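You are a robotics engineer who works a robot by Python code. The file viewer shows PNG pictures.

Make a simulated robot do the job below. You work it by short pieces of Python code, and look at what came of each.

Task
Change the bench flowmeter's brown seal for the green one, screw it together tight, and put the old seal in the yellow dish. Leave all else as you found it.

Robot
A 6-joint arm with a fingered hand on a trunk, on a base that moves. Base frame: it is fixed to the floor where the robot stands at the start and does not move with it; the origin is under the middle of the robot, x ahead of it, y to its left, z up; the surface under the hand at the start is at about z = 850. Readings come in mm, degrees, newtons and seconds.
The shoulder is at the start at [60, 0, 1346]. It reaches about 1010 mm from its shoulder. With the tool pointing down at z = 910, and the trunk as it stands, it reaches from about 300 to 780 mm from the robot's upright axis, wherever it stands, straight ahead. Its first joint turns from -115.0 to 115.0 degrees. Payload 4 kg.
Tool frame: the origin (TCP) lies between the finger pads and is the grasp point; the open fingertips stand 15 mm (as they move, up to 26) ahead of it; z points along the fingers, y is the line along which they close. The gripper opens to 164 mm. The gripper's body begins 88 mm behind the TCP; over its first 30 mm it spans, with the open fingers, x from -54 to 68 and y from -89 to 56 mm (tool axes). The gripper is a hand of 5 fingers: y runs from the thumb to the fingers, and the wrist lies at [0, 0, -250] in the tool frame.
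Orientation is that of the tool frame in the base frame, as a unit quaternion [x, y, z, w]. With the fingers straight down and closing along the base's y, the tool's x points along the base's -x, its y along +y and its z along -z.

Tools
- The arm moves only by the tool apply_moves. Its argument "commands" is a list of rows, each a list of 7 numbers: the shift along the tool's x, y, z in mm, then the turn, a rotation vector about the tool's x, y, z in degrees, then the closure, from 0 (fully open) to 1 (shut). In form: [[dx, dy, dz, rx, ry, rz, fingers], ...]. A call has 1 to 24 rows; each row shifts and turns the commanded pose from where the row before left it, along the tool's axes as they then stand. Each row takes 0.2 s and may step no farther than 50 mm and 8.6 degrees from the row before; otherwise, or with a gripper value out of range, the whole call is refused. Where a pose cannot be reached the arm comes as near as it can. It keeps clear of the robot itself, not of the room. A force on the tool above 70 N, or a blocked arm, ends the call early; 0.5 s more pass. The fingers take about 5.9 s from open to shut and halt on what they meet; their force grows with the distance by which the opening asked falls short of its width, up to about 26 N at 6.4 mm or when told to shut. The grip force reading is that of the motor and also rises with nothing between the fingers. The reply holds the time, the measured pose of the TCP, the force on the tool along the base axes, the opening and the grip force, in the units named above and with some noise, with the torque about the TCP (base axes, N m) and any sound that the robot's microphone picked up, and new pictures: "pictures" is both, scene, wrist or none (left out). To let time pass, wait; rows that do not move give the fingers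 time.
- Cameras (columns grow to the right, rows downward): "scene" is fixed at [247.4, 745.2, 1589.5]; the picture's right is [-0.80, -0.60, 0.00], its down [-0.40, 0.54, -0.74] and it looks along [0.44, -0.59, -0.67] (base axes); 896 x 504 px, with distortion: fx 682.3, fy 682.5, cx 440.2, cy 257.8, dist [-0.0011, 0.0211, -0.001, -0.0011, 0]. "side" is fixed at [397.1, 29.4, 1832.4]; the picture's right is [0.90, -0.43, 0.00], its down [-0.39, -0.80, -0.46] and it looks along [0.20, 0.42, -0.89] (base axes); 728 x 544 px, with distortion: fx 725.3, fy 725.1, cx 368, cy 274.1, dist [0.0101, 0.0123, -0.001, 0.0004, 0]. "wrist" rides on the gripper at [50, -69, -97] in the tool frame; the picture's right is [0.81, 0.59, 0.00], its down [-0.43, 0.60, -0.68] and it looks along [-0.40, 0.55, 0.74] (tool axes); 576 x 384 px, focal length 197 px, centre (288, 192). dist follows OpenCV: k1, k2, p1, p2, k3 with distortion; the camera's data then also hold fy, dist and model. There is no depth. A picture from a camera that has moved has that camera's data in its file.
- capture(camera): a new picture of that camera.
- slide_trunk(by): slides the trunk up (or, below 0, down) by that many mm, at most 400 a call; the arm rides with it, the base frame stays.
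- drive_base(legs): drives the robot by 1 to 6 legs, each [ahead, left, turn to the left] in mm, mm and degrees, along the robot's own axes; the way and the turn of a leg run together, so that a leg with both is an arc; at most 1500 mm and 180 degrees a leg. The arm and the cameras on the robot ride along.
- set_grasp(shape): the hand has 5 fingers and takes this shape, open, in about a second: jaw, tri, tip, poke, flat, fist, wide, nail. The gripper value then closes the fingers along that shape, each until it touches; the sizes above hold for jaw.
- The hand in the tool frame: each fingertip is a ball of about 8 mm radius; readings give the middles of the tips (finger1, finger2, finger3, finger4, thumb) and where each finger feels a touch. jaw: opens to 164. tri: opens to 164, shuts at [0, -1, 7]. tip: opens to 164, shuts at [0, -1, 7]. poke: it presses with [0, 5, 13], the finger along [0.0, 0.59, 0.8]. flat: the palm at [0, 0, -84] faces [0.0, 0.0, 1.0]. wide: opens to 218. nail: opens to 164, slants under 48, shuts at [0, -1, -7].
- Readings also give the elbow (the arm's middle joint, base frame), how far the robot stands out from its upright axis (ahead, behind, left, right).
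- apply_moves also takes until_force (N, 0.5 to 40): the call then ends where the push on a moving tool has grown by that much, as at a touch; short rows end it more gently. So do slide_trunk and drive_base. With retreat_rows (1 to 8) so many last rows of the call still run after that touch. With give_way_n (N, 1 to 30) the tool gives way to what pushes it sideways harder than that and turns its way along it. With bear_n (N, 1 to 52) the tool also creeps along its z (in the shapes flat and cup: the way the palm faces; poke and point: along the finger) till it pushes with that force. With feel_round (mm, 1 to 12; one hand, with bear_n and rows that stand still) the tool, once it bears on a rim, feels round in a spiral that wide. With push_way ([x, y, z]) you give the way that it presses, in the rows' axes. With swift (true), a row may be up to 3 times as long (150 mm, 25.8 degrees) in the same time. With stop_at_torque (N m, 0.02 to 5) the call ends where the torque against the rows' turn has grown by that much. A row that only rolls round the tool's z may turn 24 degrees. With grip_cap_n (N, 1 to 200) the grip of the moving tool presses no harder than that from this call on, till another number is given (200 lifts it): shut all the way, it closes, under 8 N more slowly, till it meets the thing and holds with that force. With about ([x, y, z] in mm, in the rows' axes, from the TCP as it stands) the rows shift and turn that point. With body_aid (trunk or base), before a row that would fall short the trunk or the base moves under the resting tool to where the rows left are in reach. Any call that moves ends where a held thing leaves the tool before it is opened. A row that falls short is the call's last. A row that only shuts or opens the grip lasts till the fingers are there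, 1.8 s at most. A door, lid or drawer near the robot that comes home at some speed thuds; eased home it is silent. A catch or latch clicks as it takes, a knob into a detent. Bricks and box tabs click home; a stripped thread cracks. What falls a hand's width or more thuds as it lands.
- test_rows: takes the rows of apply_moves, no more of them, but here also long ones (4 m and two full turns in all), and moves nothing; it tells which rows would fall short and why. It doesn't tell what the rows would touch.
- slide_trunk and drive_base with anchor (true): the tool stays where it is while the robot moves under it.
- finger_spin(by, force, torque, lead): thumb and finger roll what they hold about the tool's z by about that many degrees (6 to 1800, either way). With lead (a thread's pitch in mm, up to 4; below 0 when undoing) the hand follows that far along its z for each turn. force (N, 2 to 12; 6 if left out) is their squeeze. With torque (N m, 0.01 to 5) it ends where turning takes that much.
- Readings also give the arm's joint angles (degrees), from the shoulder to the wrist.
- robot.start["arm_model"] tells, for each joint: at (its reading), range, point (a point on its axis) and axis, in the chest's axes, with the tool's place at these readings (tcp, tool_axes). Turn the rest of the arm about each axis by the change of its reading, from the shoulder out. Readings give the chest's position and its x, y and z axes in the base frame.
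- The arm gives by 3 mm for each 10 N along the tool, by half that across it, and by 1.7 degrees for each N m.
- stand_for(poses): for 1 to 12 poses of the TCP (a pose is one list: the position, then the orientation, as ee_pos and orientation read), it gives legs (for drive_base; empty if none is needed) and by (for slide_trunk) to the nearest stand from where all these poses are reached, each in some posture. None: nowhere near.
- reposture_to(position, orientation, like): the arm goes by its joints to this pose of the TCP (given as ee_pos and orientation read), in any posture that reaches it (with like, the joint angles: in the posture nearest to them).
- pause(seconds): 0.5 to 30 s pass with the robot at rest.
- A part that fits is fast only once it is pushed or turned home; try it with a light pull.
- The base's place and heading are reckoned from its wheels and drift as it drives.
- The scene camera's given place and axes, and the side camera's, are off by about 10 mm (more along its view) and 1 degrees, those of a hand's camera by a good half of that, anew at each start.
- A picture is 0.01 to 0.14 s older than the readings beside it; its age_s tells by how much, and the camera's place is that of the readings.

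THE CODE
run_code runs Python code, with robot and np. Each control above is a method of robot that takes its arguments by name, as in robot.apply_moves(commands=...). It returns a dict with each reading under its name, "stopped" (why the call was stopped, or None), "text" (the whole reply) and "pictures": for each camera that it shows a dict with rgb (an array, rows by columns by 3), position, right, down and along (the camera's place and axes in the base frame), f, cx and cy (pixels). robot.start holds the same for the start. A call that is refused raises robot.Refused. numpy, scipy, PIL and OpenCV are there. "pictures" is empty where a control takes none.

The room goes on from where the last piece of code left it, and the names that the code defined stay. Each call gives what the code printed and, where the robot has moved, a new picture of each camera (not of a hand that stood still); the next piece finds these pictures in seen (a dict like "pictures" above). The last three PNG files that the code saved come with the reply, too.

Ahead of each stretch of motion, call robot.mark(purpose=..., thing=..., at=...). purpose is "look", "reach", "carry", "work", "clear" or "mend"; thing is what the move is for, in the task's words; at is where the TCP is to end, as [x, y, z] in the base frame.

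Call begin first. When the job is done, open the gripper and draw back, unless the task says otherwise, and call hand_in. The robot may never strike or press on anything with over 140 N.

Request:
begin()

```text
The code runs in /workdir/runs/start0.
t: 0.0
ee_pos: [497.6, -101.1, 1161.5]
orientation: [0.001, 1.0, -0.001, 0.0]
wrist_force: [-0.4, -0.1, -0.4]
torque: [0.0, -0.01, 0.0]
finger_gap: 164.0
grasp_force: 0.1
shape: jaw
fingertips: [[85.4, -27.5, 7.6], [52.3, 72.5, 7.5], [-52.8, 71.9, 6.1], [-84.9, -28.5, 7.6], [0.4, -90.7, 7.4]]
joint angles: [13.1, 16.3, 0.0, 119.1, 0.0, 44.6, -103.1]
elbow: [192.6, -31.3, 1673.3]
trunk travel left (down, up): [-874.0, 116.0]
robot x, y, heading: [0.2, 2.2, -0.3]
stands out: [595.0, 308.0, 308.0, 308.0]
chest position: [2.5, 0.3, 1345.4]
chest axes: [[1.0, 0.0, -0.0012], [0.0, 1.0, -0.0005], [0.0012, 0.0005, 1.0]]
at 0 s; pictures: scene, wrist, side
```

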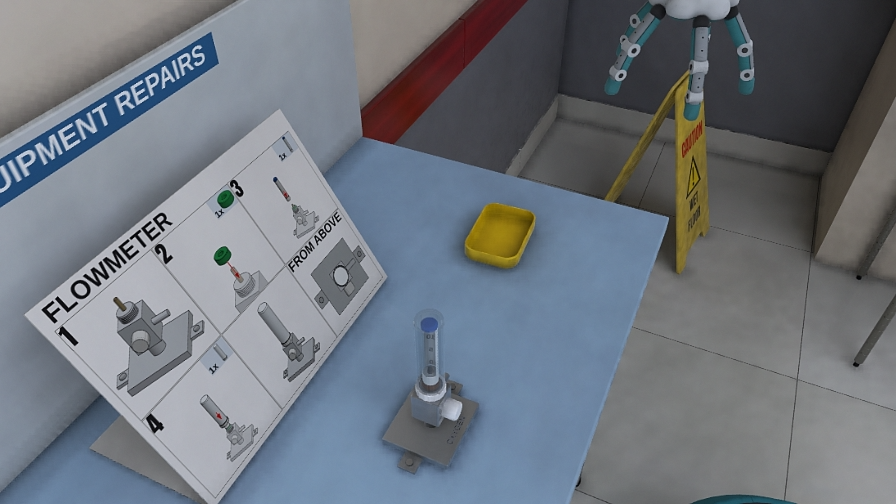

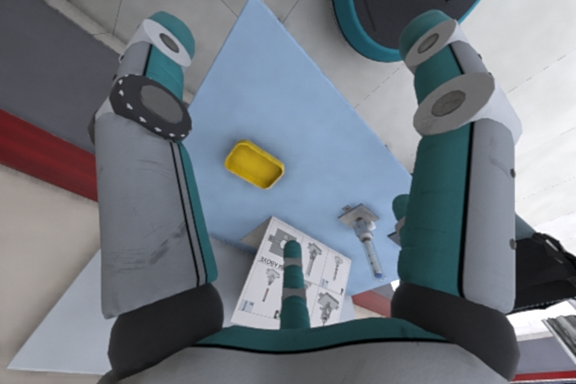

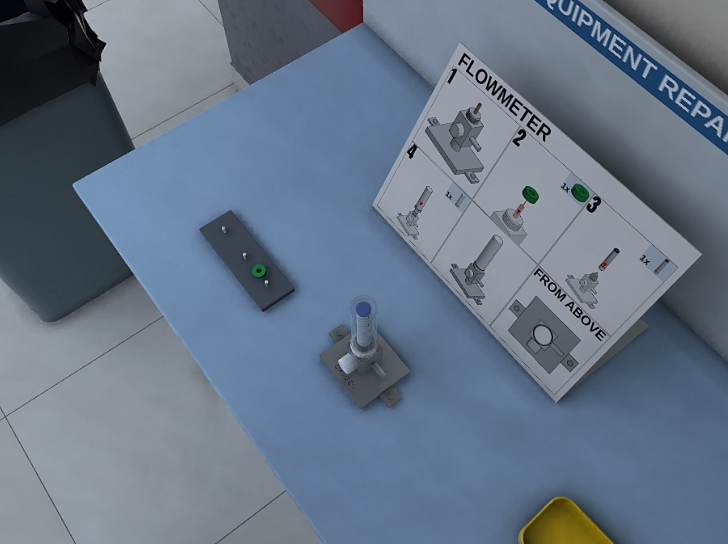

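```python
from PIL import Image
import cv2, json
print(robot.start.keys())
P=robot.start['pictures']
for k,v in P.items():
    print(k,{a:(b if a!='rgb' else b.shape) for a,b in v.items()})
print(robot.start['arm_model'])
def crop(p,box,s,name):
    im=Image.fromarray(p['rgb'] if isinstance(p,dict) else p).crop(box)
    im=im.resize((int(im.width*s),int(im.height*s)),Image.BICUBIC); im.save(name); return im
crop(P['scene'],(20,100,400,504),3,'a.png')
crop(P['side'],(360,30,710,410),3,'b.png')
crop(P['scene'],(370,295,500,485),6,'c.png')
```

```text
dict_keys(['stopped', 'text', 't', 'ee_pos', 'orientation', 'wrist_force', 'torque', 'finger_gap', 'grasp_force', 'shape', 'fingertips', 'joint angles', 'elbow', 'trunk travel left (down, up)', 'robot x, y, heading', 'stands out', 'chest position', 'chest axes', 'pictures', 'arm_model'])
scene {'position': array([ 247.4,  745.2, 1589.5]), 'right': array([-0.8023, -0.5969,  0.    ]), 'down': array([-0.4019,  0.5403, -0.7393]), 'along': array([ 0.4412, -0.5931, -0.6734]), 'f': 682.3, 'cx': 440.2, 'cy': 257.8, 'fy': 682.5, 'dist': array([-0.0011,  0.0211, -0.001 , -0.0011,  0.    ]), 'model': 'radial', 'age_s': 0.1, 'rgb': (504, 896, 3)}
wrist {'position': array([ 448.7, -170.9, 1260. ]), 'right': array([-0.8098,  0.5866,  0.0017]), 'down': array([0.4327, 0.5954, 0.677 ]), 'along': array([ 0.3961,  0.549 , -0.7361]), 'f': 196.7, 'cx': 288.0, 'cy': 192.0, 'age_s': 0.083, 'rgb': (384, 576, 3)}
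side {'position': array([ 397.1,   29.4, 1832.4]), 'right': array([ 0.9006, -0.4347,  0.    ]), 'down': array([-0.3857, -0.7991, -0.4611]), 'along': array([ 0.2004,  0.4153, -0.8873]), 'f': 725.3, 'cx': 368.0, 'cy': 274.1, 'fy': 725.1, 'dist': array([ 0.0101,  0.0123, -0.001 ,  0.0004,  0.    ]), 'model': 'radial', 'age_s': 0.09, 'rgb': (544, 728, 3)}
{'at': [13.15, 16.34, 0.0, 119.05, -0.01, 44.61, -103.14], 'range': [[-112.0, 112.0], [-18.0, 155.0], [0.0, 0.0], [2.0, 147.0], [-164.0, 164.0], [-81.0, 81.0], [-172.0, 172.0]], 'point': [[58.5, -0.6, -99.6], [58.4, -0.7, 0.4], [87.3, -7.5, 102.0], [191.1, -31.9, 328.1], [306.6, -58.8, 263.5], [494.9, -102.6, 68.0], [494.9, -102.6, -2.0]], 'axis': [[0.0012, 0.0005, -1.0], [0.2274, 0.9738, 0.0008], [0.0, 0.0, 0.0], [0.2274, 0.9738, 0.0008], [0.6847, -0.1594, -0.7112], [0.2274, 0.9738, 0.0007], [0.0012, 0.0004, -1.0]], 'slides': [False, False, False, False, False, False, False], 'tcp': [495.2, -102.5, -182.0], 'tool_axes': [[-1.0, -0.0001, -0.0012], [-0.0001, 1.0, 0.0004], [0.0012, 0.0004, -1.0]]}
at 0 s; pictures: a.png, b.png, c.png
```

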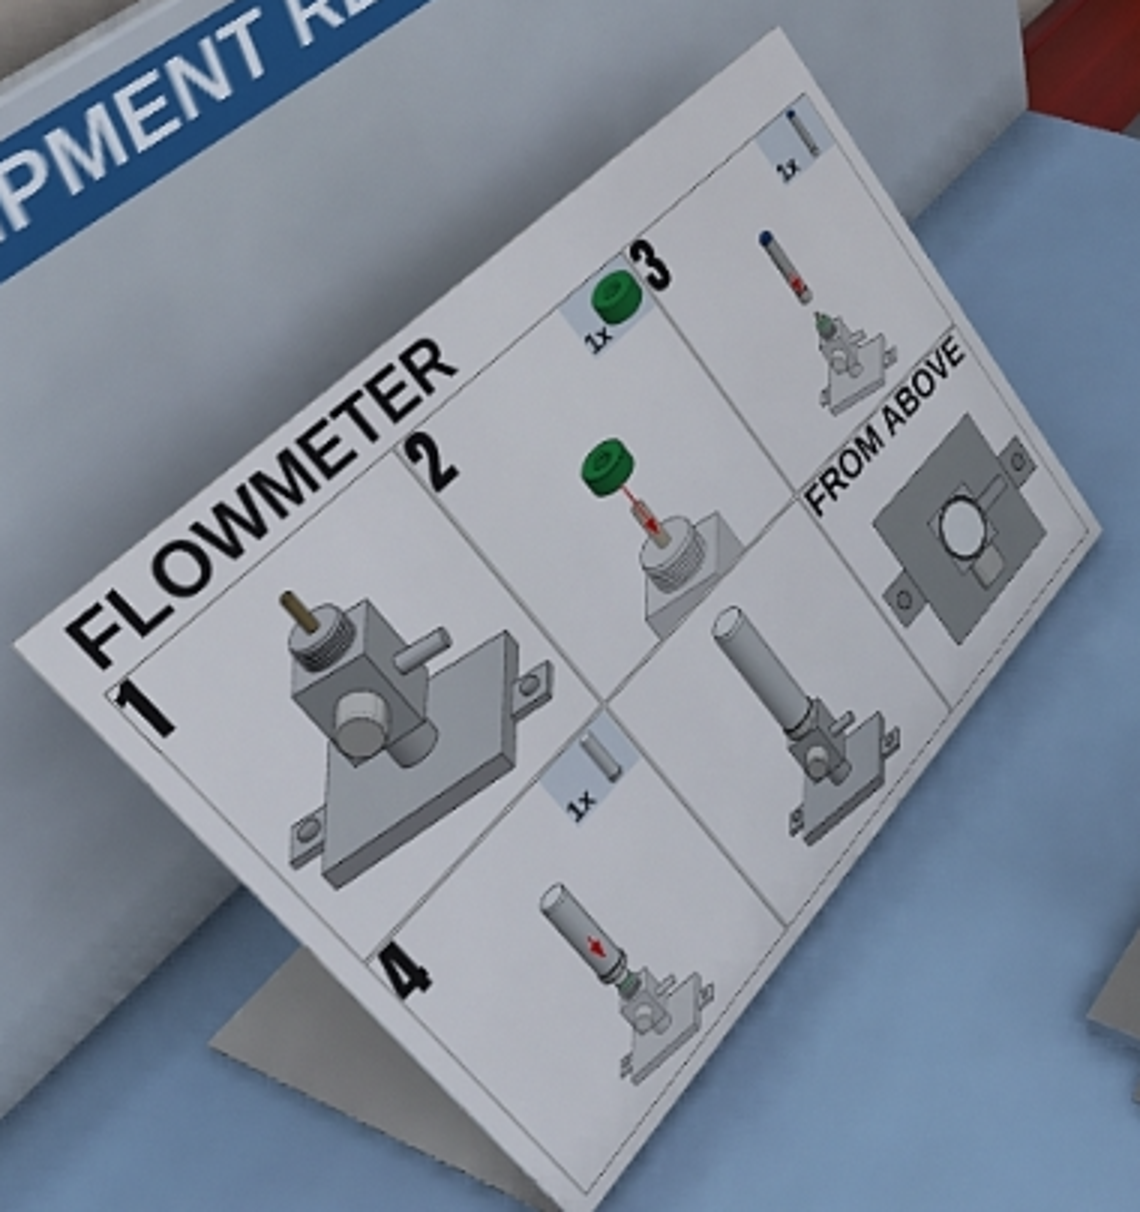

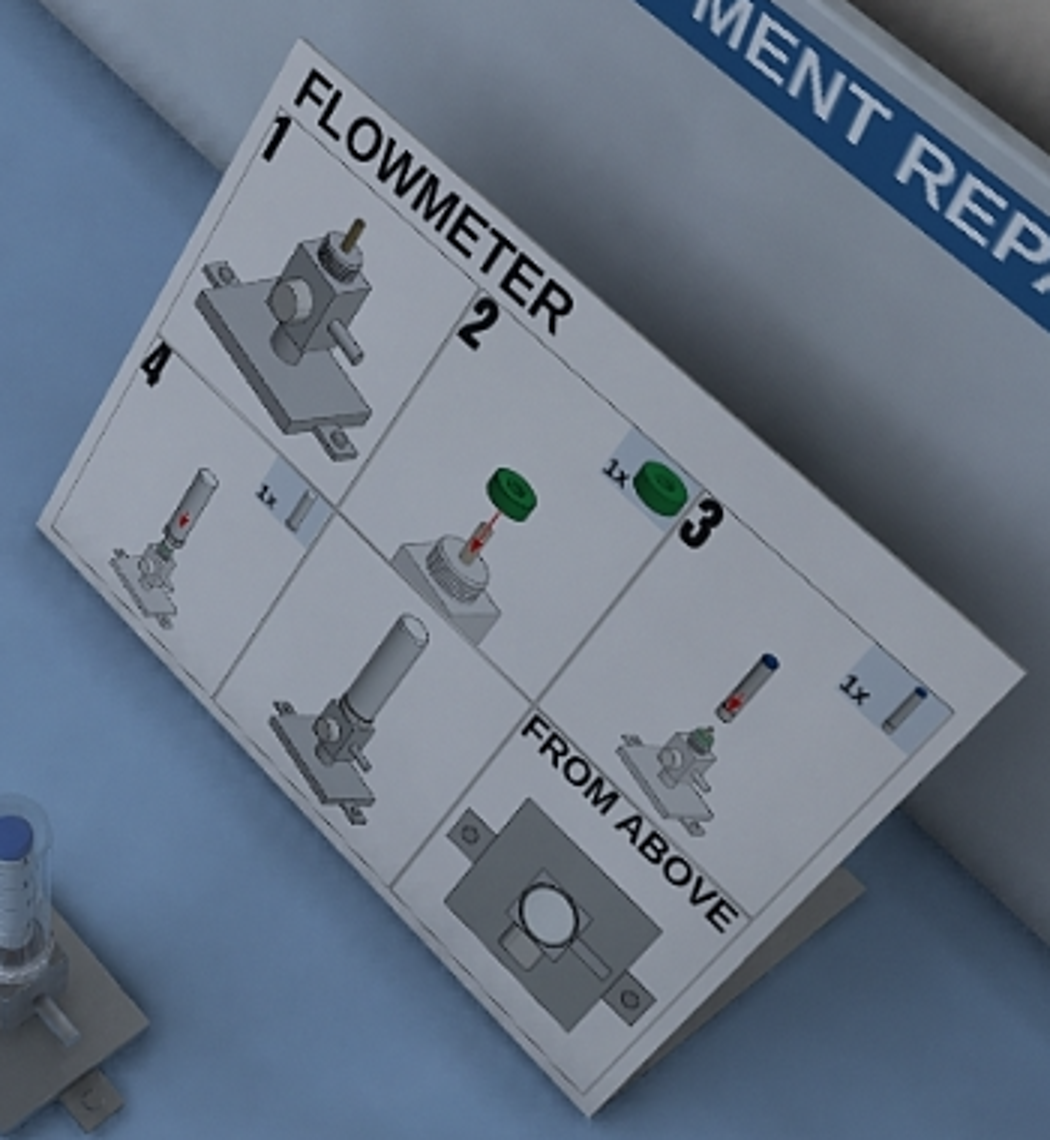

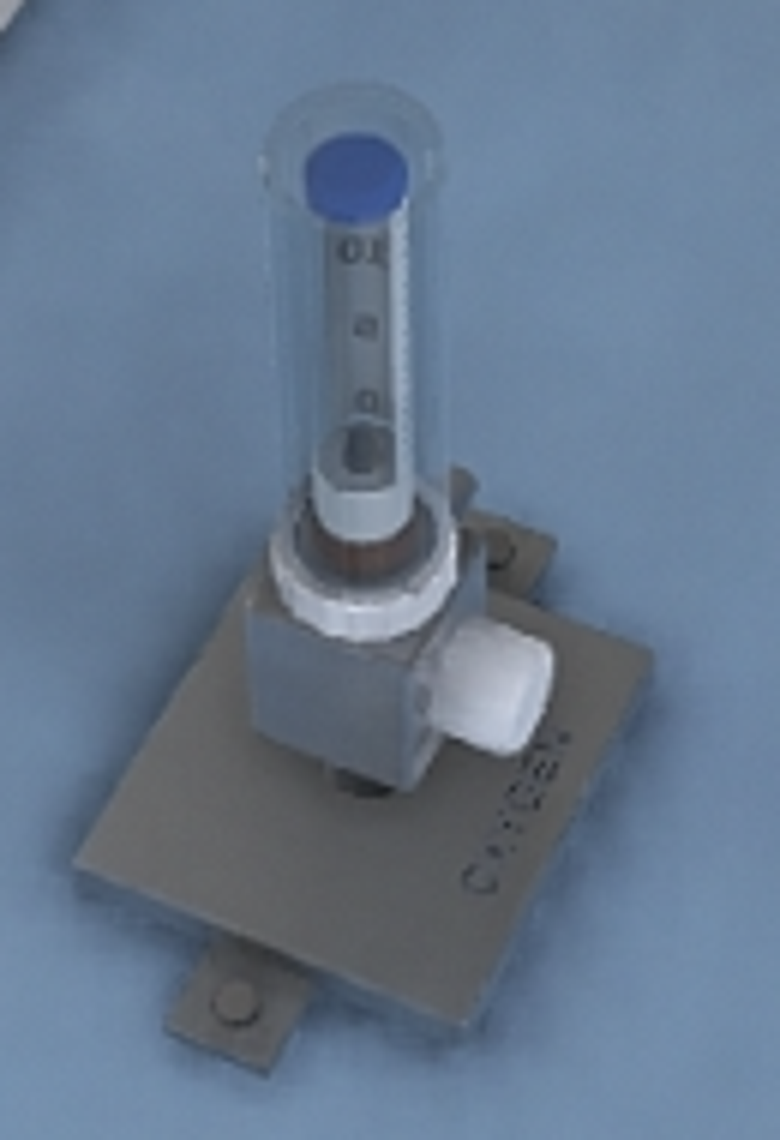

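```python
def avg(cam,n=8):
    ims=[]
    for i in range(n):
        r=robot.capture(camera=cam); p=r['pictures'][cam]; ims.append(p['rgb'].astype(float))
    p=dict(p); p['rgb']=np.clip(np.mean(ims,0),0,255).astype(np.uint8); p['f32']=np.mean(ims,0); return p
S0=avg('scene'); D0=avg('side'); W0=avg('wrist')
print(robot.capture(camera='side')['text'])
def gam(p,g=0.7): return (255*(p['f32']/255)**g).astype(np.uint8)
crop(gam(D0),(190,200,310,320),9,'a.png')
crop(gam(D0),(310,285,420,415),9,'b.png')
crop(W0,(320,190,410,290),9,'c.png')
```

```text
taken
at 0 s; pictures: a.png, b.png, c.png
```

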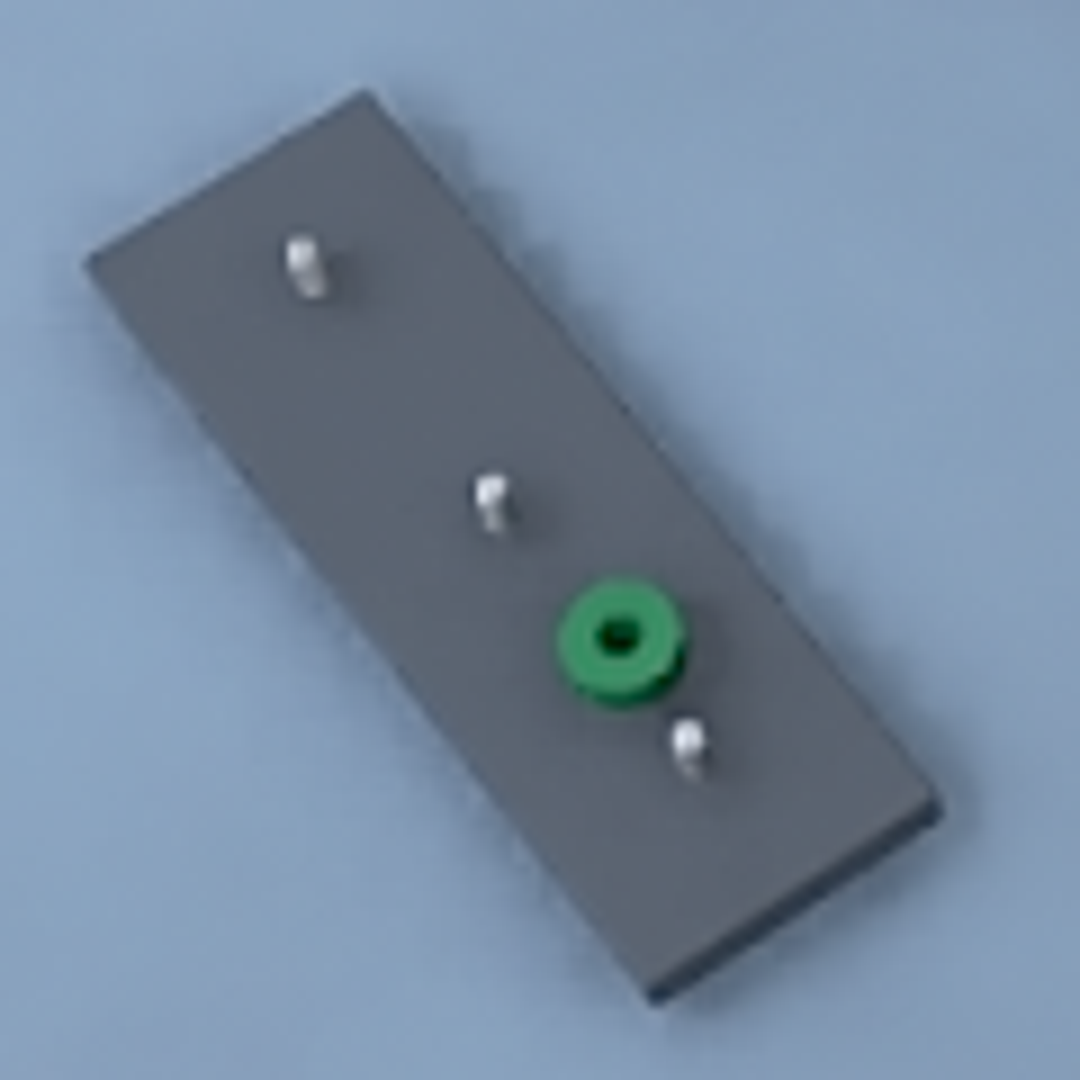

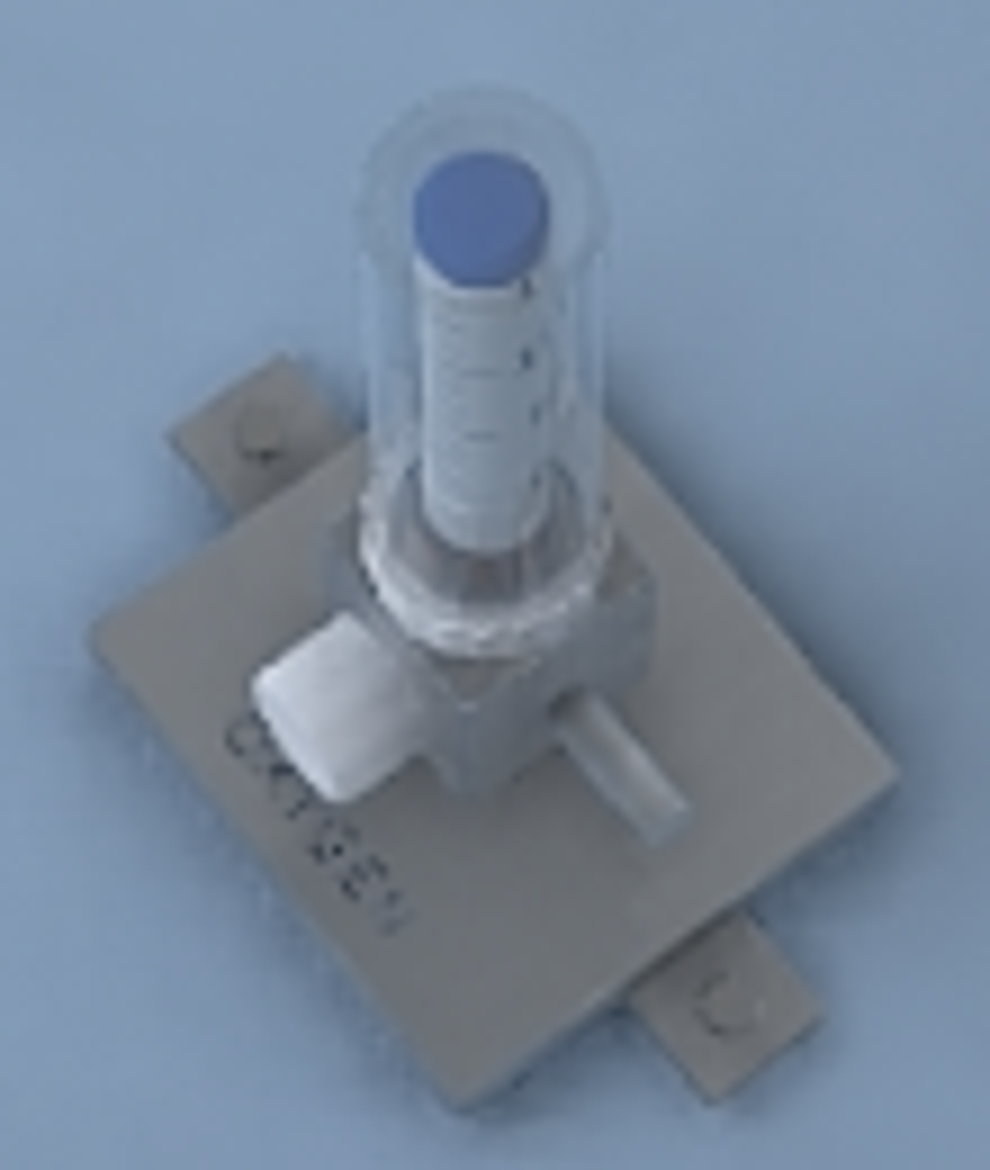

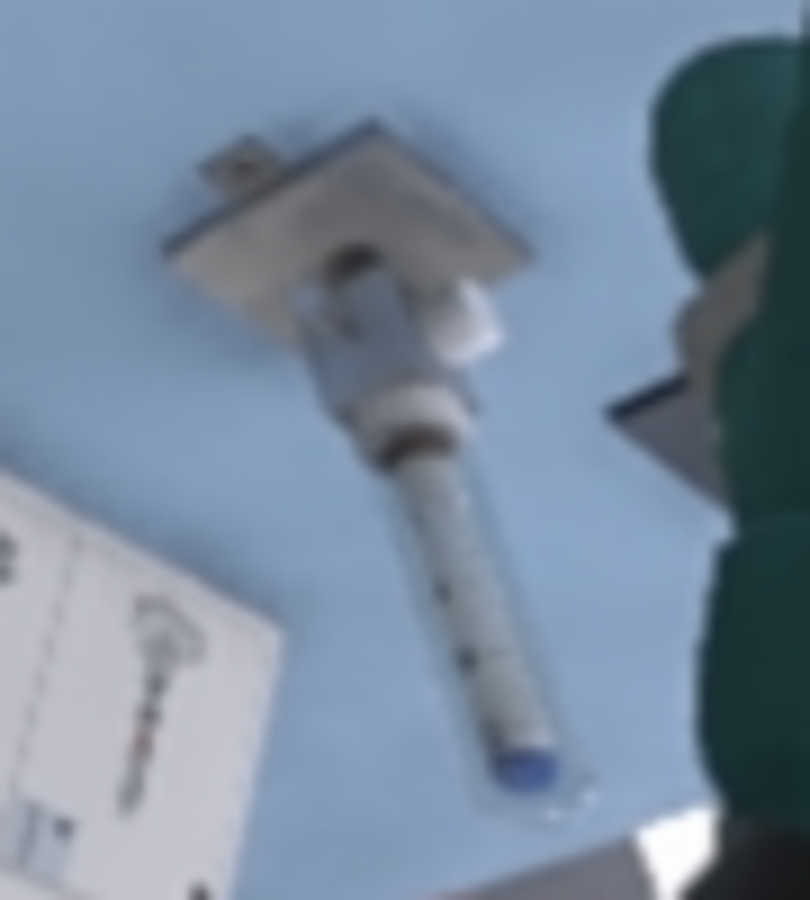

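```python
from scipy.spatial.transform import Rotation as Rot
from scipy.optimize import least_squares
def camR(p): 
    R=np.array([p['right'],p['down'],p['along']],float); u,s,vt=np.linalg.svd(R); return u@vt
def Kd(p): return np.array([[p['f'],0,p['cx']],[0,p.get('fy',p['f']),p['cy']],[0,0,1.]]), np.array(p.get('dist',np.zeros(5)),float)
def proj(p,X):
    X=np.atleast_2d(np.array(X,float)); K,d=Kd(p); c=(X-p['position'])@camR(p).T
    x=c[:,0]/c[:,2]; y=c[:,1]/c[:,2]; r2=x*x+y*y; k=1+d[0]*r2+d[1]*r2*r2+d[4]*r2**3
    xd=x*k+2*d[2]*x*y+d[3]*(r2+2*x*x); yd=y*k+d[2]*(r2+2*y*y)+2*d[3]*x*y
    return np.squeeze(np.stack([K[0,0]*xd+K[0,2],K[1,1]*yd+K[1,2]],1))
def ray(p,uv):
    K,d=Kd(p); x=cv2.undistortPoints(np.array([[uv]],float),K,d)[0,0]; v=camR(p).T@np.array([x[0],x[1],1]); return v/np.linalg.norm(v)
def onz(p,uv,z):
    v=ray(p,uv); return p['position']+v*(z-p['position'][2])/v[2]
def tri(obs):
    A=np.zeros((3,3));b=np.zeros(3)
    for p,uv in obs:
        v=ray(p,uv);M=np.eye(3)-np.outer(v,v);A+=M;b+=M@p['position']
    X=np.linalg.solve(A,b); return X,[np.round(proj(p,X)-uv,1) for p,uv in obs]
np.set_printoptions(precision=2,suppress=True,linewidth=160)
print('cap',tri([(S0,(370+357/6,295+170/6)),(D0,(310+482/9,285+212/9)),(W0,(320+527/9,190+772/9))]))
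print('plate near',tri([(S0,(370+652/6,295+655/6)),(D0,(310+455/9,285+1098/9)),(W0,(320+374/9,190+135/9))]))
print('plate left',tri([(S0,(370+465/6,295+1022/6)),(D0,(310+90/9,285+638/9)),(W0,(320+530/9,190+260/9))]))
for n,uv in dict(p1=(190+313/9,200+288/9),p2=(190+497/9,200+524/9),p3=(190+693/9,200+768/9),g=(190+620/9,200+636/9)).items(): print(n,onz(D0,uv,858))
print('dish',onz(S0,(500,235),860),onz(W0,(254,163),860))
for uv in [(460,42),(702,254),(373,205),(557,401)]: print(onz(D0,uv,850))
print(tri([(D0,(460,42.5)),(S0,(24.5,314))]),tri([(D0,(702,254)),(S0,(279.5,109))]))
crop(S0,(560,0,800,140),5,'a.png'); crop(W0,(0,0,576,384),2.5,'b.png'); crop(S0,(450,190,550,280),8,'c.png')
```

```text
cap (array([ 550.86,  356.85, 1042.7 ]), [array([-0.2,  1.9]), array([1.2, 1.6]), array([0.3, 1. ])])
plate near (array([518.44, 299.57, 860.52]), [array([-0.7,  1.1]), array([1.5, 1.7]), array([0.7, 0.5])])
plate left (array([498.73, 393.3 , 859.92]), [array([-0.3,  1.2]), array([1.3, 1.2]), array([0.5, 0.5])])
p1 [448.07 649.24 858.  ]
p2 [459.78 591.81 858.  ]
p3 [472.3  534.23 858.  ]
g [470.6  562.69 858.  ]
dish [679.61  -0.94 860.  ] [674.64   1.22 860.  ]
[977.88 846.35 850.  ]
[1098.34  296.36  850.  ]
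[680.58 598.31 850.  ]
[769.92 194.17 850.  ]
(array([ 821.1 ,  624.88, 1116.98]), [array([ 0.5, -1. ]), array([1.5, 0.8])]) (array([ 905.02,  222.73, 1120.19]), [array([-0.2,  0.3]), array([-0.3, -0.2])])
at 0 s; pictures: a.png, b.png, c.png
```

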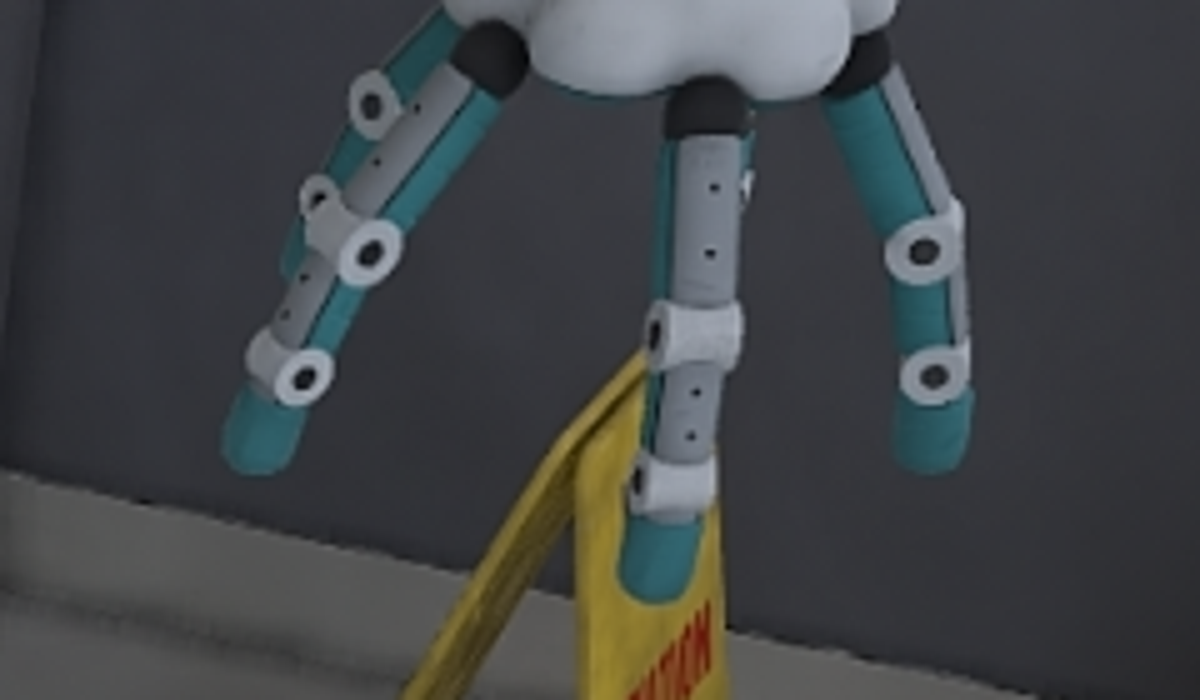

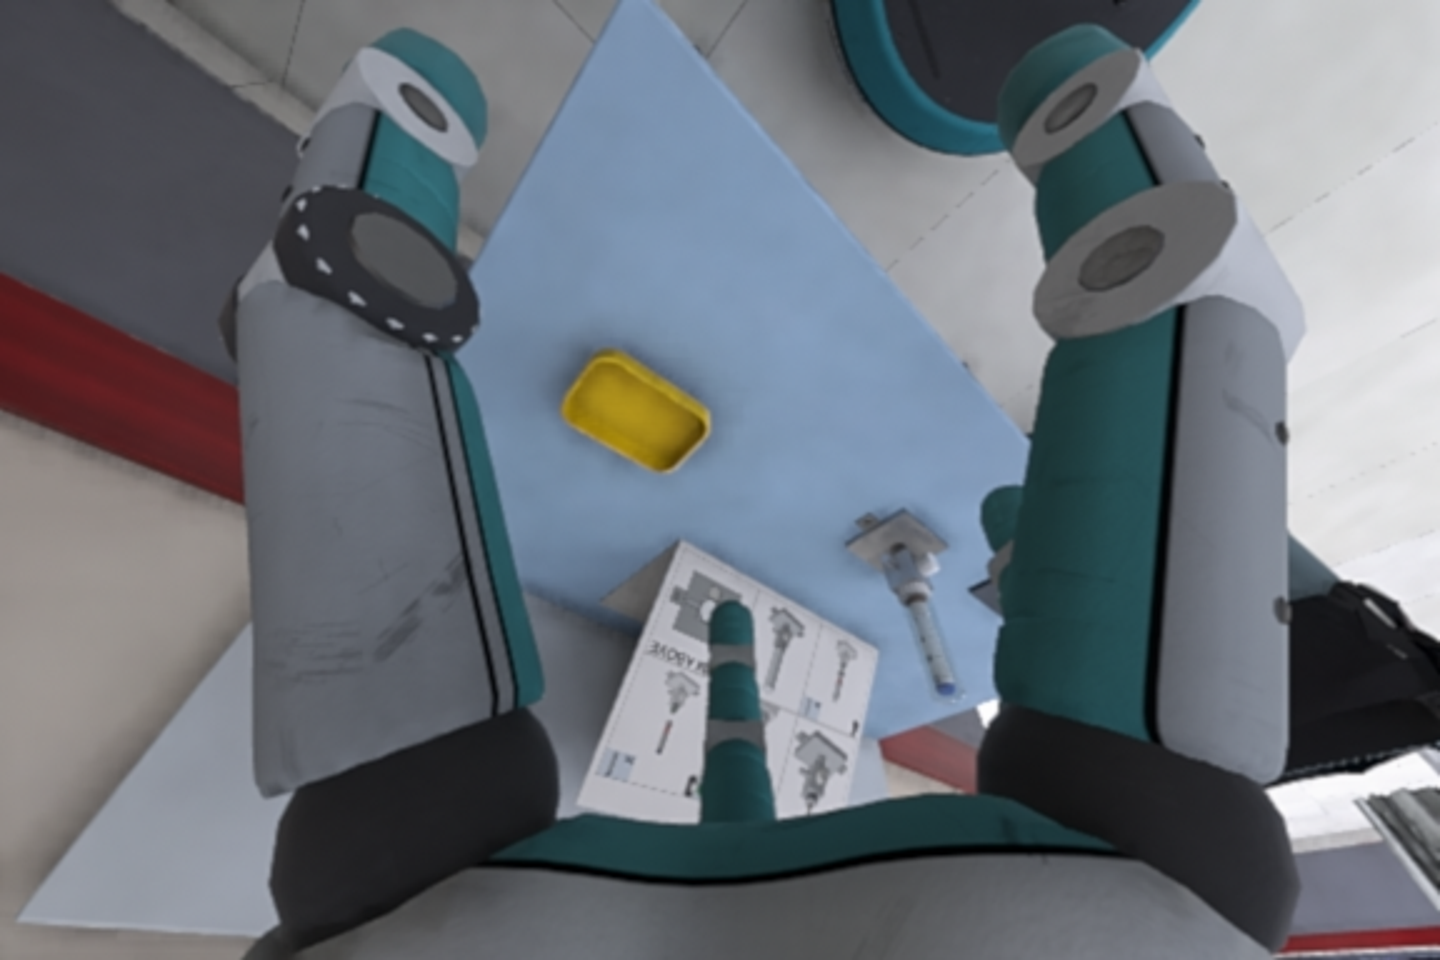

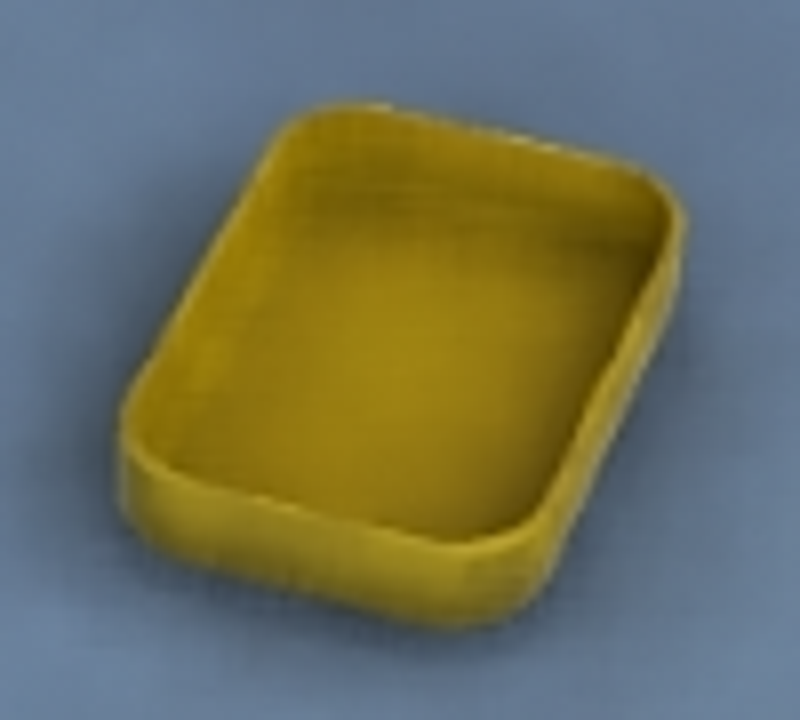

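```python
a=onz(S0,(668,216),850);b=onz(D0,(73,185),850);print('table corners',a,b)
d=(b-a)[:2]/np.linalg.norm((b-a)[:2]); n=np.array([d[1],-d[0]])
for y in (0,120,150,200): print(y,(a[:2]-np.array([0,y]))@n)
print('legs',onz(W0,(281,21),0),onz(W0,(386,146),0),onz(S0,(578,482),0))
for i in range(4):
    r=robot.capture(camera='wrist'); print(r.keys(), r['pictures']['wrist']['position'],r['pictures']['wrist']['along']*100)
q=[0,1,0,0]
print(robot.stand_for(poses=[[550,357,1030]+q,[550,357,1180]+q,[448,649,960]+q,[448,649,1060]+q,[470,562,862]+q,[677,0,880]+q]))
# sizes
X=np.array([550.9,356.9,1042.7])
for p in (S0,D0):
    print([ (z,proj(p,[X[0],X[1],z])) for z in (860,900,920,930,940,950,1042,1050)], [np.dot([X[0],X[1],z]-p['position'],p['along'])/p['f'] for z in (930,1042)])
crop(gam(S0),(400,300,470,440),8,'a.png')
```

```text
table corners [ 480.17 -226.71  850.  ] [257.66 844.75 850.  ]
0 424.04537128836455
120 399.64562639658305
150 393.54569017363764
200 383.37912980206204
legs [ 495.07 -160.92    0.  ] [295.58 819.07   0.  ] [ 501.9  -184.62    0.  ]
dict_keys(['stopped', 'text', 'taken', 'pictures']) [ 448.7 -170.9 1260. ] [ 39.61  54.9  -73.61]
dict_keys(['stopped', 'text', 'taken', 'pictures']) [ 448.7 -170.9 1260. ] [ 39.61  54.9  -73.61]
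dict_keys(['stopped', 'text', 'taken', 'pictures']) [ 448.7 -170.9 1260. ] [ 39.61  54.9  -73.61]
dict_keys(['stopped', 'text', 'taken', 'pictures']) [ 448.7 -170.9 1260. ] [ 39.61  54.9  -73.61]
{'stopped': None, 'text': 'legs: [[75.0, 150.0, 0.0]]\nby: 0.0', 'legs': [[75.0, 150.0, 0.0]], 'by': 0.0, 'pictures': {}}
[(860, array([430.8 , 423.24])), (900, array([430.5 , 404.28])), (920, array([430.35, 394.34])), (930, array([430.27, 389.24])), (940, array([430.19, 384.05])), (950, array([430.11, 378.78])), (1042, array([429.27, 325.72])), (1050, array([429.19, 320.68]))] [np.float64(1.1846874248864137), np.float64(1.0741483658214863)]
[(860, array([365.31, 363.77])), (900, array([365.21, 353.52])), (920, array([365.16, 348.12])), (930, array([365.13, 345.34])), (940, array([365.11, 342.52])), (950, array([365.08, 339.64])), (1042, array([364.8 , 310.38])), (1050, array([364.77, 307.57]))] [np.float64(1.3339746173996967), np.float64(1.1969587618916313)]
at 0 s; pictures: scene, wrist, side, a.png
```

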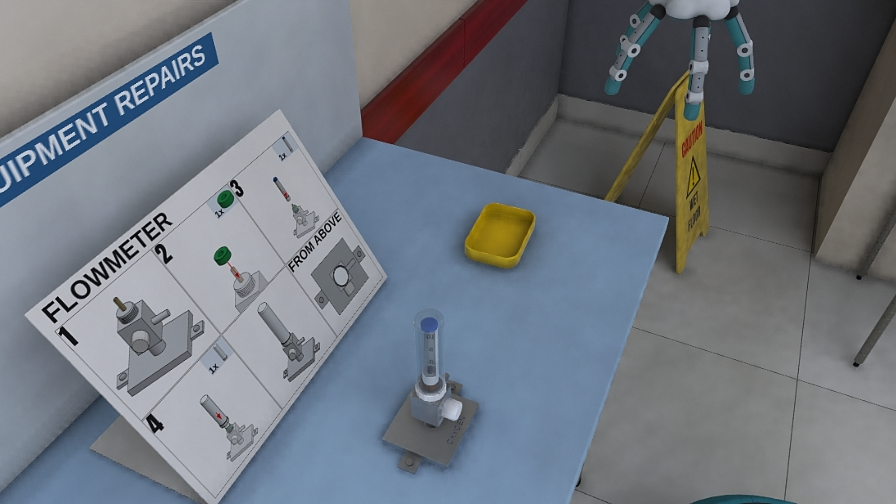

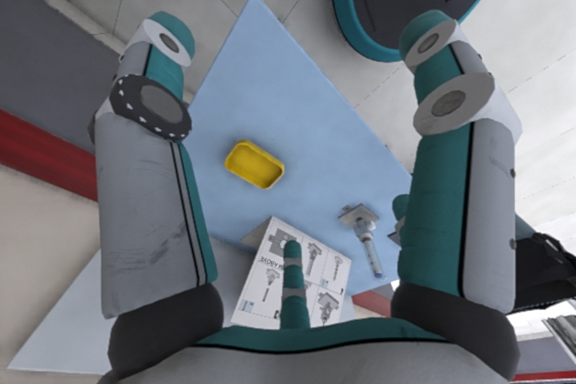

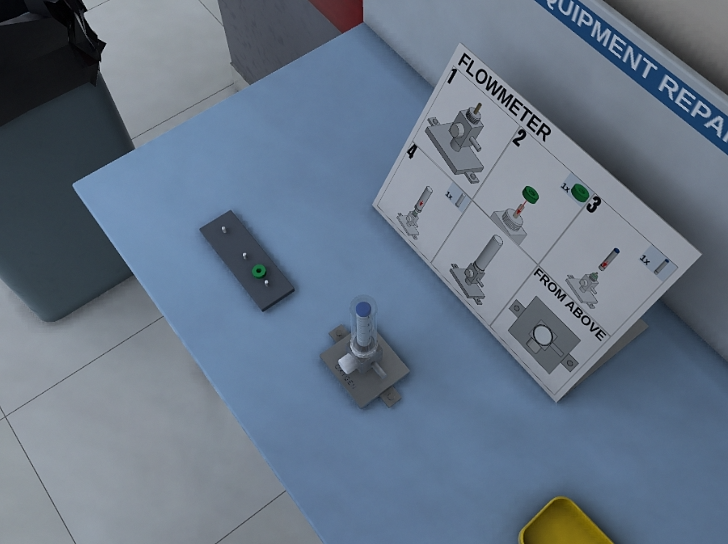

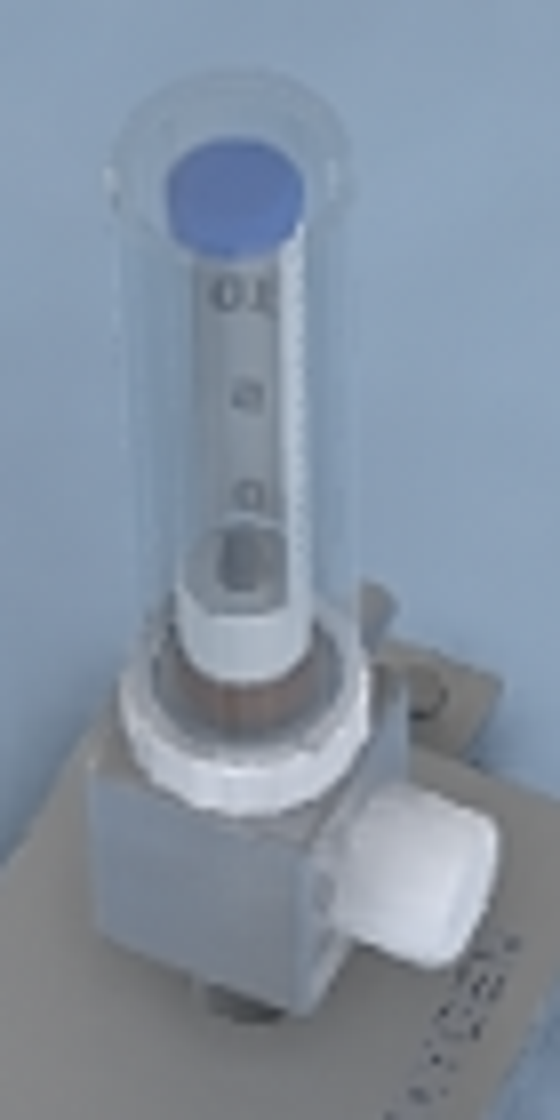

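```python
LOG=[]; last=robot.start
def show(r,keys=('t','ee_pos','wrist_force','torque','finger_gap','grasp_force')):
    print(r['text'])
def rec(r):
    global last
    last=r; LOG.append({k:v for k,v in r.items() if k!='pictures'}); return r
VIEWS={}
def snap(name,n=6):
    VIEWS[name]=dict(r={k:v for k,v in last.items() if k!='pictures'},wrist=avg('wrist',n),scene=avg('scene',n),side=avg('side',n)); return VIEWS[name]
VIEWS['v0']=dict(r=robot.start,wrist=W0,scene=S0,side=D0)
robot.mark(purpose='reach',thing='flowmeter cover',at=[498,49,1161])
r=rec(robot.drive_base(legs=[[0,150,0]])); show(r)
v=snap('v1')
print(robot.stand_for(poses=[[550,357,1030]+q,[550,357,1190]+q,[448,649,945]+q,[448,649,1060]+q,[470,562,858]+q,[677,0,870]+q]))
```

```text
t: 1.9
ee_pos: [498.7, 58.5, 1162.6]
orientation: [-0.003, 1.0, -0.001, 0.0]
wrist_force: [0.9, -0.4, -0.7]
torque: [-0.01, 0.03, -0.03]
finger_gap: 164.0
grasp_force: 0.0
shape: jaw
fingertips: [[85.4, -27.5, 7.6], [52.3, 72.5, 7.5], [-52.8, 71.9, 6.1], [-84.9, -28.5, 7.6], [0.4, -90.7, 7.4]]
joint angles: [13.1, 16.4, 0.0, 119.0, -0.1, 44.7, -103.1]
elbow: [192.9, 125.7, 1672.8]
trunk travel left (down, up): [-874.0, 116.0]
robot x, y, heading: [0.9, 155.6, 0.6]
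stands out: [595.0, 308.0, 308.0, 308.0]
chest position: [1.6, 157.0, 1345.8]
chest axes: [[1.0, 0.0075, -0.0012], [-0.0075, 1.0, -0.0009], [0.0012, 0.0009, 1.0]]
{'stopped': None, 'text': 'legs: [[75.0, 0.0, 0.0]]\nby: 0.0', 'legs': [[75.0, 0.0, 0.0]], 'by': 0.0, 'pictures': {}}
at 2 s; pictures: scene, wrist, side
```

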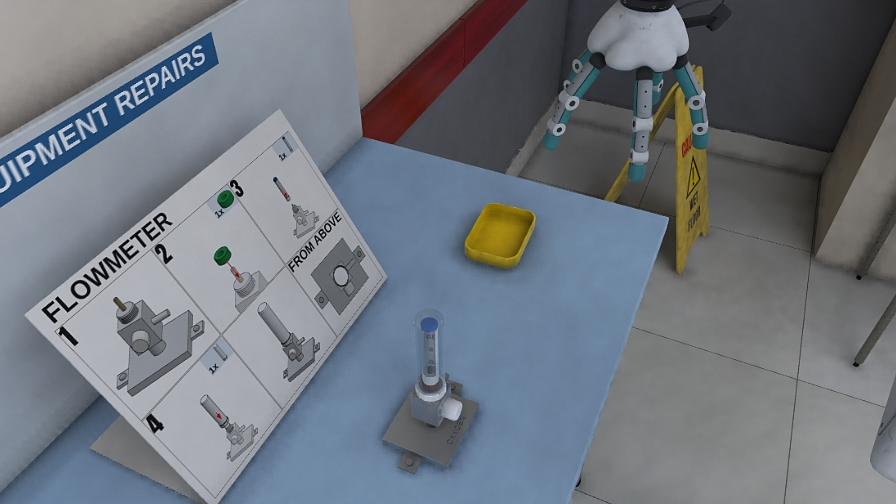

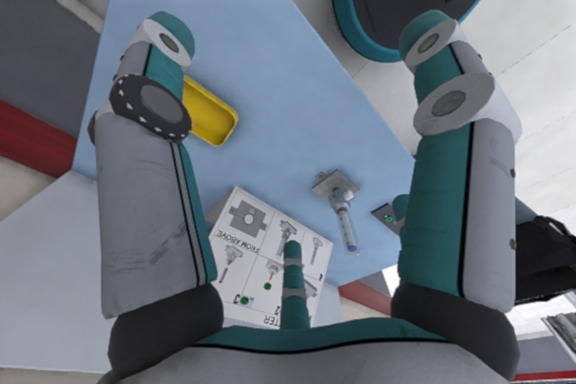

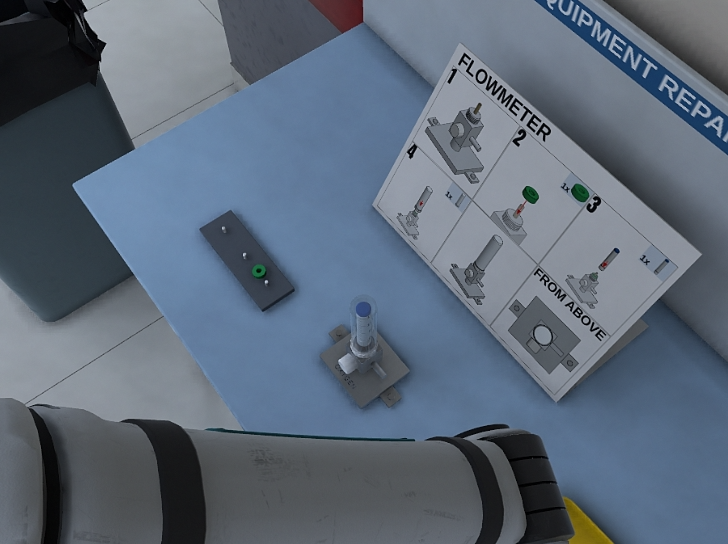

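```python
R0=Rot.from_quat([0,1,0,0])
def Rpsi(psi): return R0*Rot.from_euler('z',psi,degrees=True)
def measR(r=None):
    r=r or last; return Rot.from_quat(r['orientation'])
def rows_from(p,R,poses):
    rows=[]; p=np.array(p,float)
    for (pn,Rn,g) in poses:
        d=R.inv().apply(np.array(pn)-p); rv=(R.inv()*Rn).as_rotvec(degrees=True)
        rows.append([float(x) for x in (*d,*rv,g)]); p=np.array(pn,float); R=Rn
    return rows
for P_ in ([550,357,1030],[550,357,1190],[448,649,945],[448,649,1060],[470,562,858],[677,0,870],[540,160,950]):
    print(P_,robot.test_rows(commands=rows_from(last['ee_pos'],measR(),[(P_,Rpsi(0),0)]))['text'], robot.stand_for(poses=[P_+q])['text'])
```

```text
[550, 357, 1030] every row is in reach
fingertips at the last pose, as now bent (base frame): [[463.0, 328.0, 1024.0], [495.0, 429.0, 1024.0], [601.0, 430.0, 1024.0], [633.0, 329.0, 1024.0], [548.0, 266.0, 1024.0]] legs: []
by: 0.0
[550, 357, 1190] every row is in reach
fingertips at the last pose, as now bent (base frame): [[463.0, 328.0, 1184.0], [495.0, 429.0, 1184.0], [601.0, 429.0, 1184.0], [633.0, 328.0, 1184.0], [548.0, 266.0, 1184.0]] legs: []
by: 0.0
[448, 649, 945] every row is in reach
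fingertips at the last pose, as now bent (base frame): [[360.0, 620.0, 940.0], [392.0, 721.0, 940.0], [498.0, 721.0, 940.0], [530.0, 620.0, 939.0], [446.0, 558.0, 940.0]] legs: [[75.0, 0.0, 0.0]]
by: 0.0
[448, 649, 1060] every row is in reach
fingertips at the last pose, as now bent (base frame): [[361.0, 620.0, 1055.0], [392.0, 721.0, 1055.0], [498.0, 721.0, 1055.0], [531.0, 620.0, 1054.0], [446.0, 558.0, 1055.0]] legs: [[75.0, 0.0, 0.0]]
by: 0.0
[470, 562, 858] every row is in reach
fingertips at the last pose, as now bent (base frame): [[383.0, 533.0, 853.0], [414.0, 634.0, 853.0], [520.0, 635.0, 852.0], [553.0, 534.0, 852.0], [468.0, 471.0, 852.0]] legs: []
by: -100.0
[677, 0, 870] every row is in reach
fingertips at the last pose, as now bent (base frame): [[590.0, -28.0, 864.0], [622.0, 73.0, 864.0], [728.0, 73.0, 864.0], [760.0, -28.0, 863.0], [676.0, -90.0, 864.0]] legs: [[75.0, 0.0, 0.0]]
by: 0.0
[540, 160, 950] every row is in reach
fingertips at the last pose, as now bent (base frame): [[453.0, 131.0, 944.0], [485.0, 232.0, 944.0], [591.0, 233.0, 944.0], [623.0, 132.0, 944.0], [538.0, 70.0, 944.0]] legs: []
by: 0.0
at 2 s; pictures: scene, wrist, side
```

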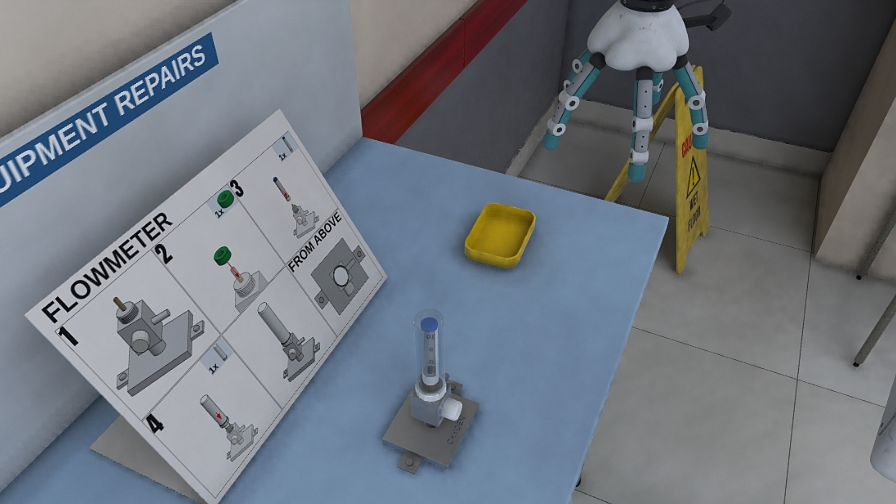

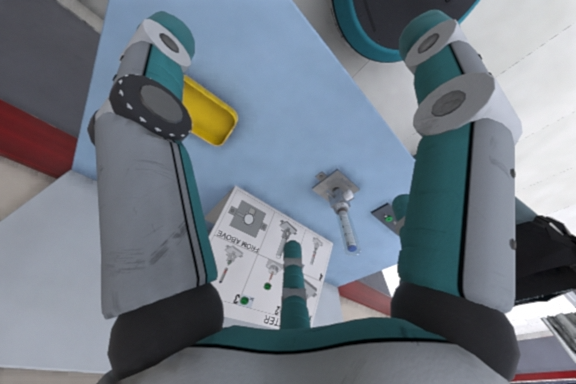

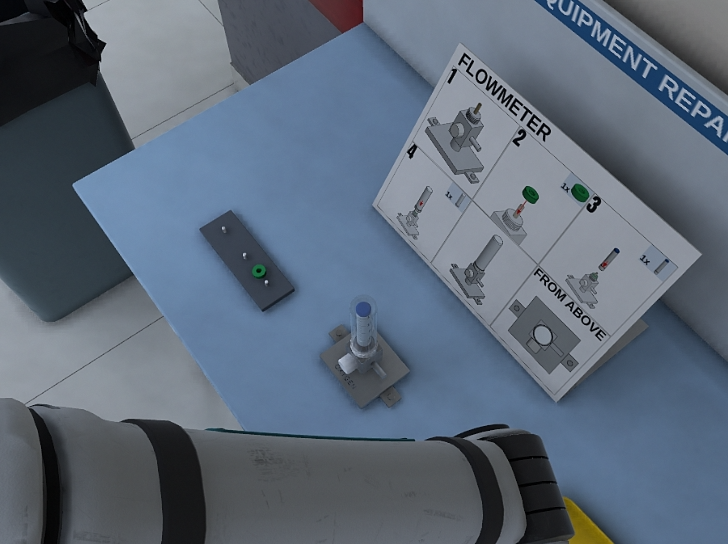

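```python
class C: pass
cmd=C(); cmd.p=np.array(last['ee_pos'],float); cmd.R=measR(); cmd.psi=0.; cmd.g=0.
def G(gap): return float(np.clip(1-gap/164.,0,1))
def path(wps,n,rnd=30,ease=True):
    # polyline with rounded corners, sampled by eased arc length
    P=[np.array(w,float) for w in wps]; pts=[P[0]]
    for i in range(1,len(P)-1):
        a,b,c=P[i-1],P[i],P[i+1]; la=np.linalg.norm(a-b); lc=np.linalg.norm(c-b)
        ra=min(rnd,la*0.5); rc=min(rnd,lc*0.5); s=b+(a-b)/la*ra; e=b+(c-b)/lc*rc
        for t in np.linspace(0,1,12): pts.append((1-t)**2*s+2*t*(1-t)*b+t*t*e)
    pts.append(P[-1]); pts=np.array(pts); L=np.r_[0,np.cumsum(np.linalg.norm(np.diff(pts,axis=0),axis=1)+1e-9)]
    u=np.arange(1,n+1)/n
    if ease: u=0.35*u+0.65*(u*u*(3-2*u))
    return np.stack([np.interp(u*L[-1],L,pts[:,k]) for k in range(3)],1),u
def plan(wps,n,psi=None,g=None,rnd=30,ease=True,tilt=None):
    psi=cmd.psi if psi is None else psi; g=cmd.g if g is None else g
    pts,u=path([cmd.p]+list(wps),n,rnd,ease)
    e0=(cmd.R*Rpsi(cmd.psi).inv()).as_rotvec(); e1=np.zeros(3) if tilt is None else np.radians(tilt)
    return [(pts[i],Rot.from_rotvec(e0+(e1-e0)*u[i])*Rpsi(cmd.psi+(psi-cmd.psi)*u[i]),g) for i in range(n)],psi
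def mpsi(r=None):
    a=np.degrees(np.arctan2(*( (R0.inv()*measR(r)).as_matrix()[[1,0],0]))); return a+360*np.round((cmd.psi-a)/360)
def brief(r):
    skip=('elbow','trunk travel','robot x','stands out','chest','shape')
    print('\n'.join(l for l in r['text'].split('\n') if not l.startswith(skip)))
    print('cmd',cmd.p,round(cmd.psi,1),'| meas-cmd',np.array(r['ee_pos'])-cmd.p,'psi',round(mpsi(r),1),'zaxis',measR(r).apply([0,0,1])*57.3,'chest',r['chest position'])
def run(poses,psi,hold=0,**kw):
    poses=list(poses)+[poses[-1]]*hold
    r=rec(robot.apply_moves(commands=rows_from(cmd.p,cmd.R,poses),**kw))
    cmd.p=np.array(poses[-1][0],float); cmd.R=poses[-1][1]; cmd.g=poses[-1][2]; cmd.psi=psi
    LOG[-1]['cmd']=(cmd.p.copy(),cmd.psi)
    if r['stopped']: print('STOPPED:',r['stopped'])
    brief(r); return r
def go(wps,n,psi=None,g=None,rnd=30,ease=True,hold=0,tilt=None,**kw):
    poses,psi=plan(wps,n,psi,g,rnd,ease,tilt); return run(poses,psi,hold,**kw)
poses,ps=plan([[545,325,1130],[551,357,1085]],15,psi=228,g=G(75),rnd=40)
print(robot.test_rows(commands=rows_from(cmd.p,cmd.R,poses))['text'])
robot.mark(purpose='reach',thing='flowmeter cover',at=[551,357,1085])
r=run(poses,ps); v=snap('v2')
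```

```text
every row is in reach
fingertips at the last pose, as now bent (base frame): [[627.0, 312.0, 1079.0], [531.0, 268.0, 1079.0], [459.0, 347.0, 1079.0], [513.0, 438.0, 1079.0], [616.0, 417.0, 1079.0]]
Traceback (most recent call last):
  File "code7", line 39, in <module>
    r=run(poses,ps); v=snap('v2')
  File "code7", line 29, in run
    r=rec(robot.apply_moves(commands=rows_from(cmd.p,cmd.R,poses),**kw))
          ~~~~~~~~~~~~~~~~~^^^^^^^^^^^^^^^^^^^^^^^^^^^^^^^^^^^^^^^^^^^^
Refused: row 2 steps farther than a row can; nothing moved
at 2 s; pictures: scene, wrist, side
```

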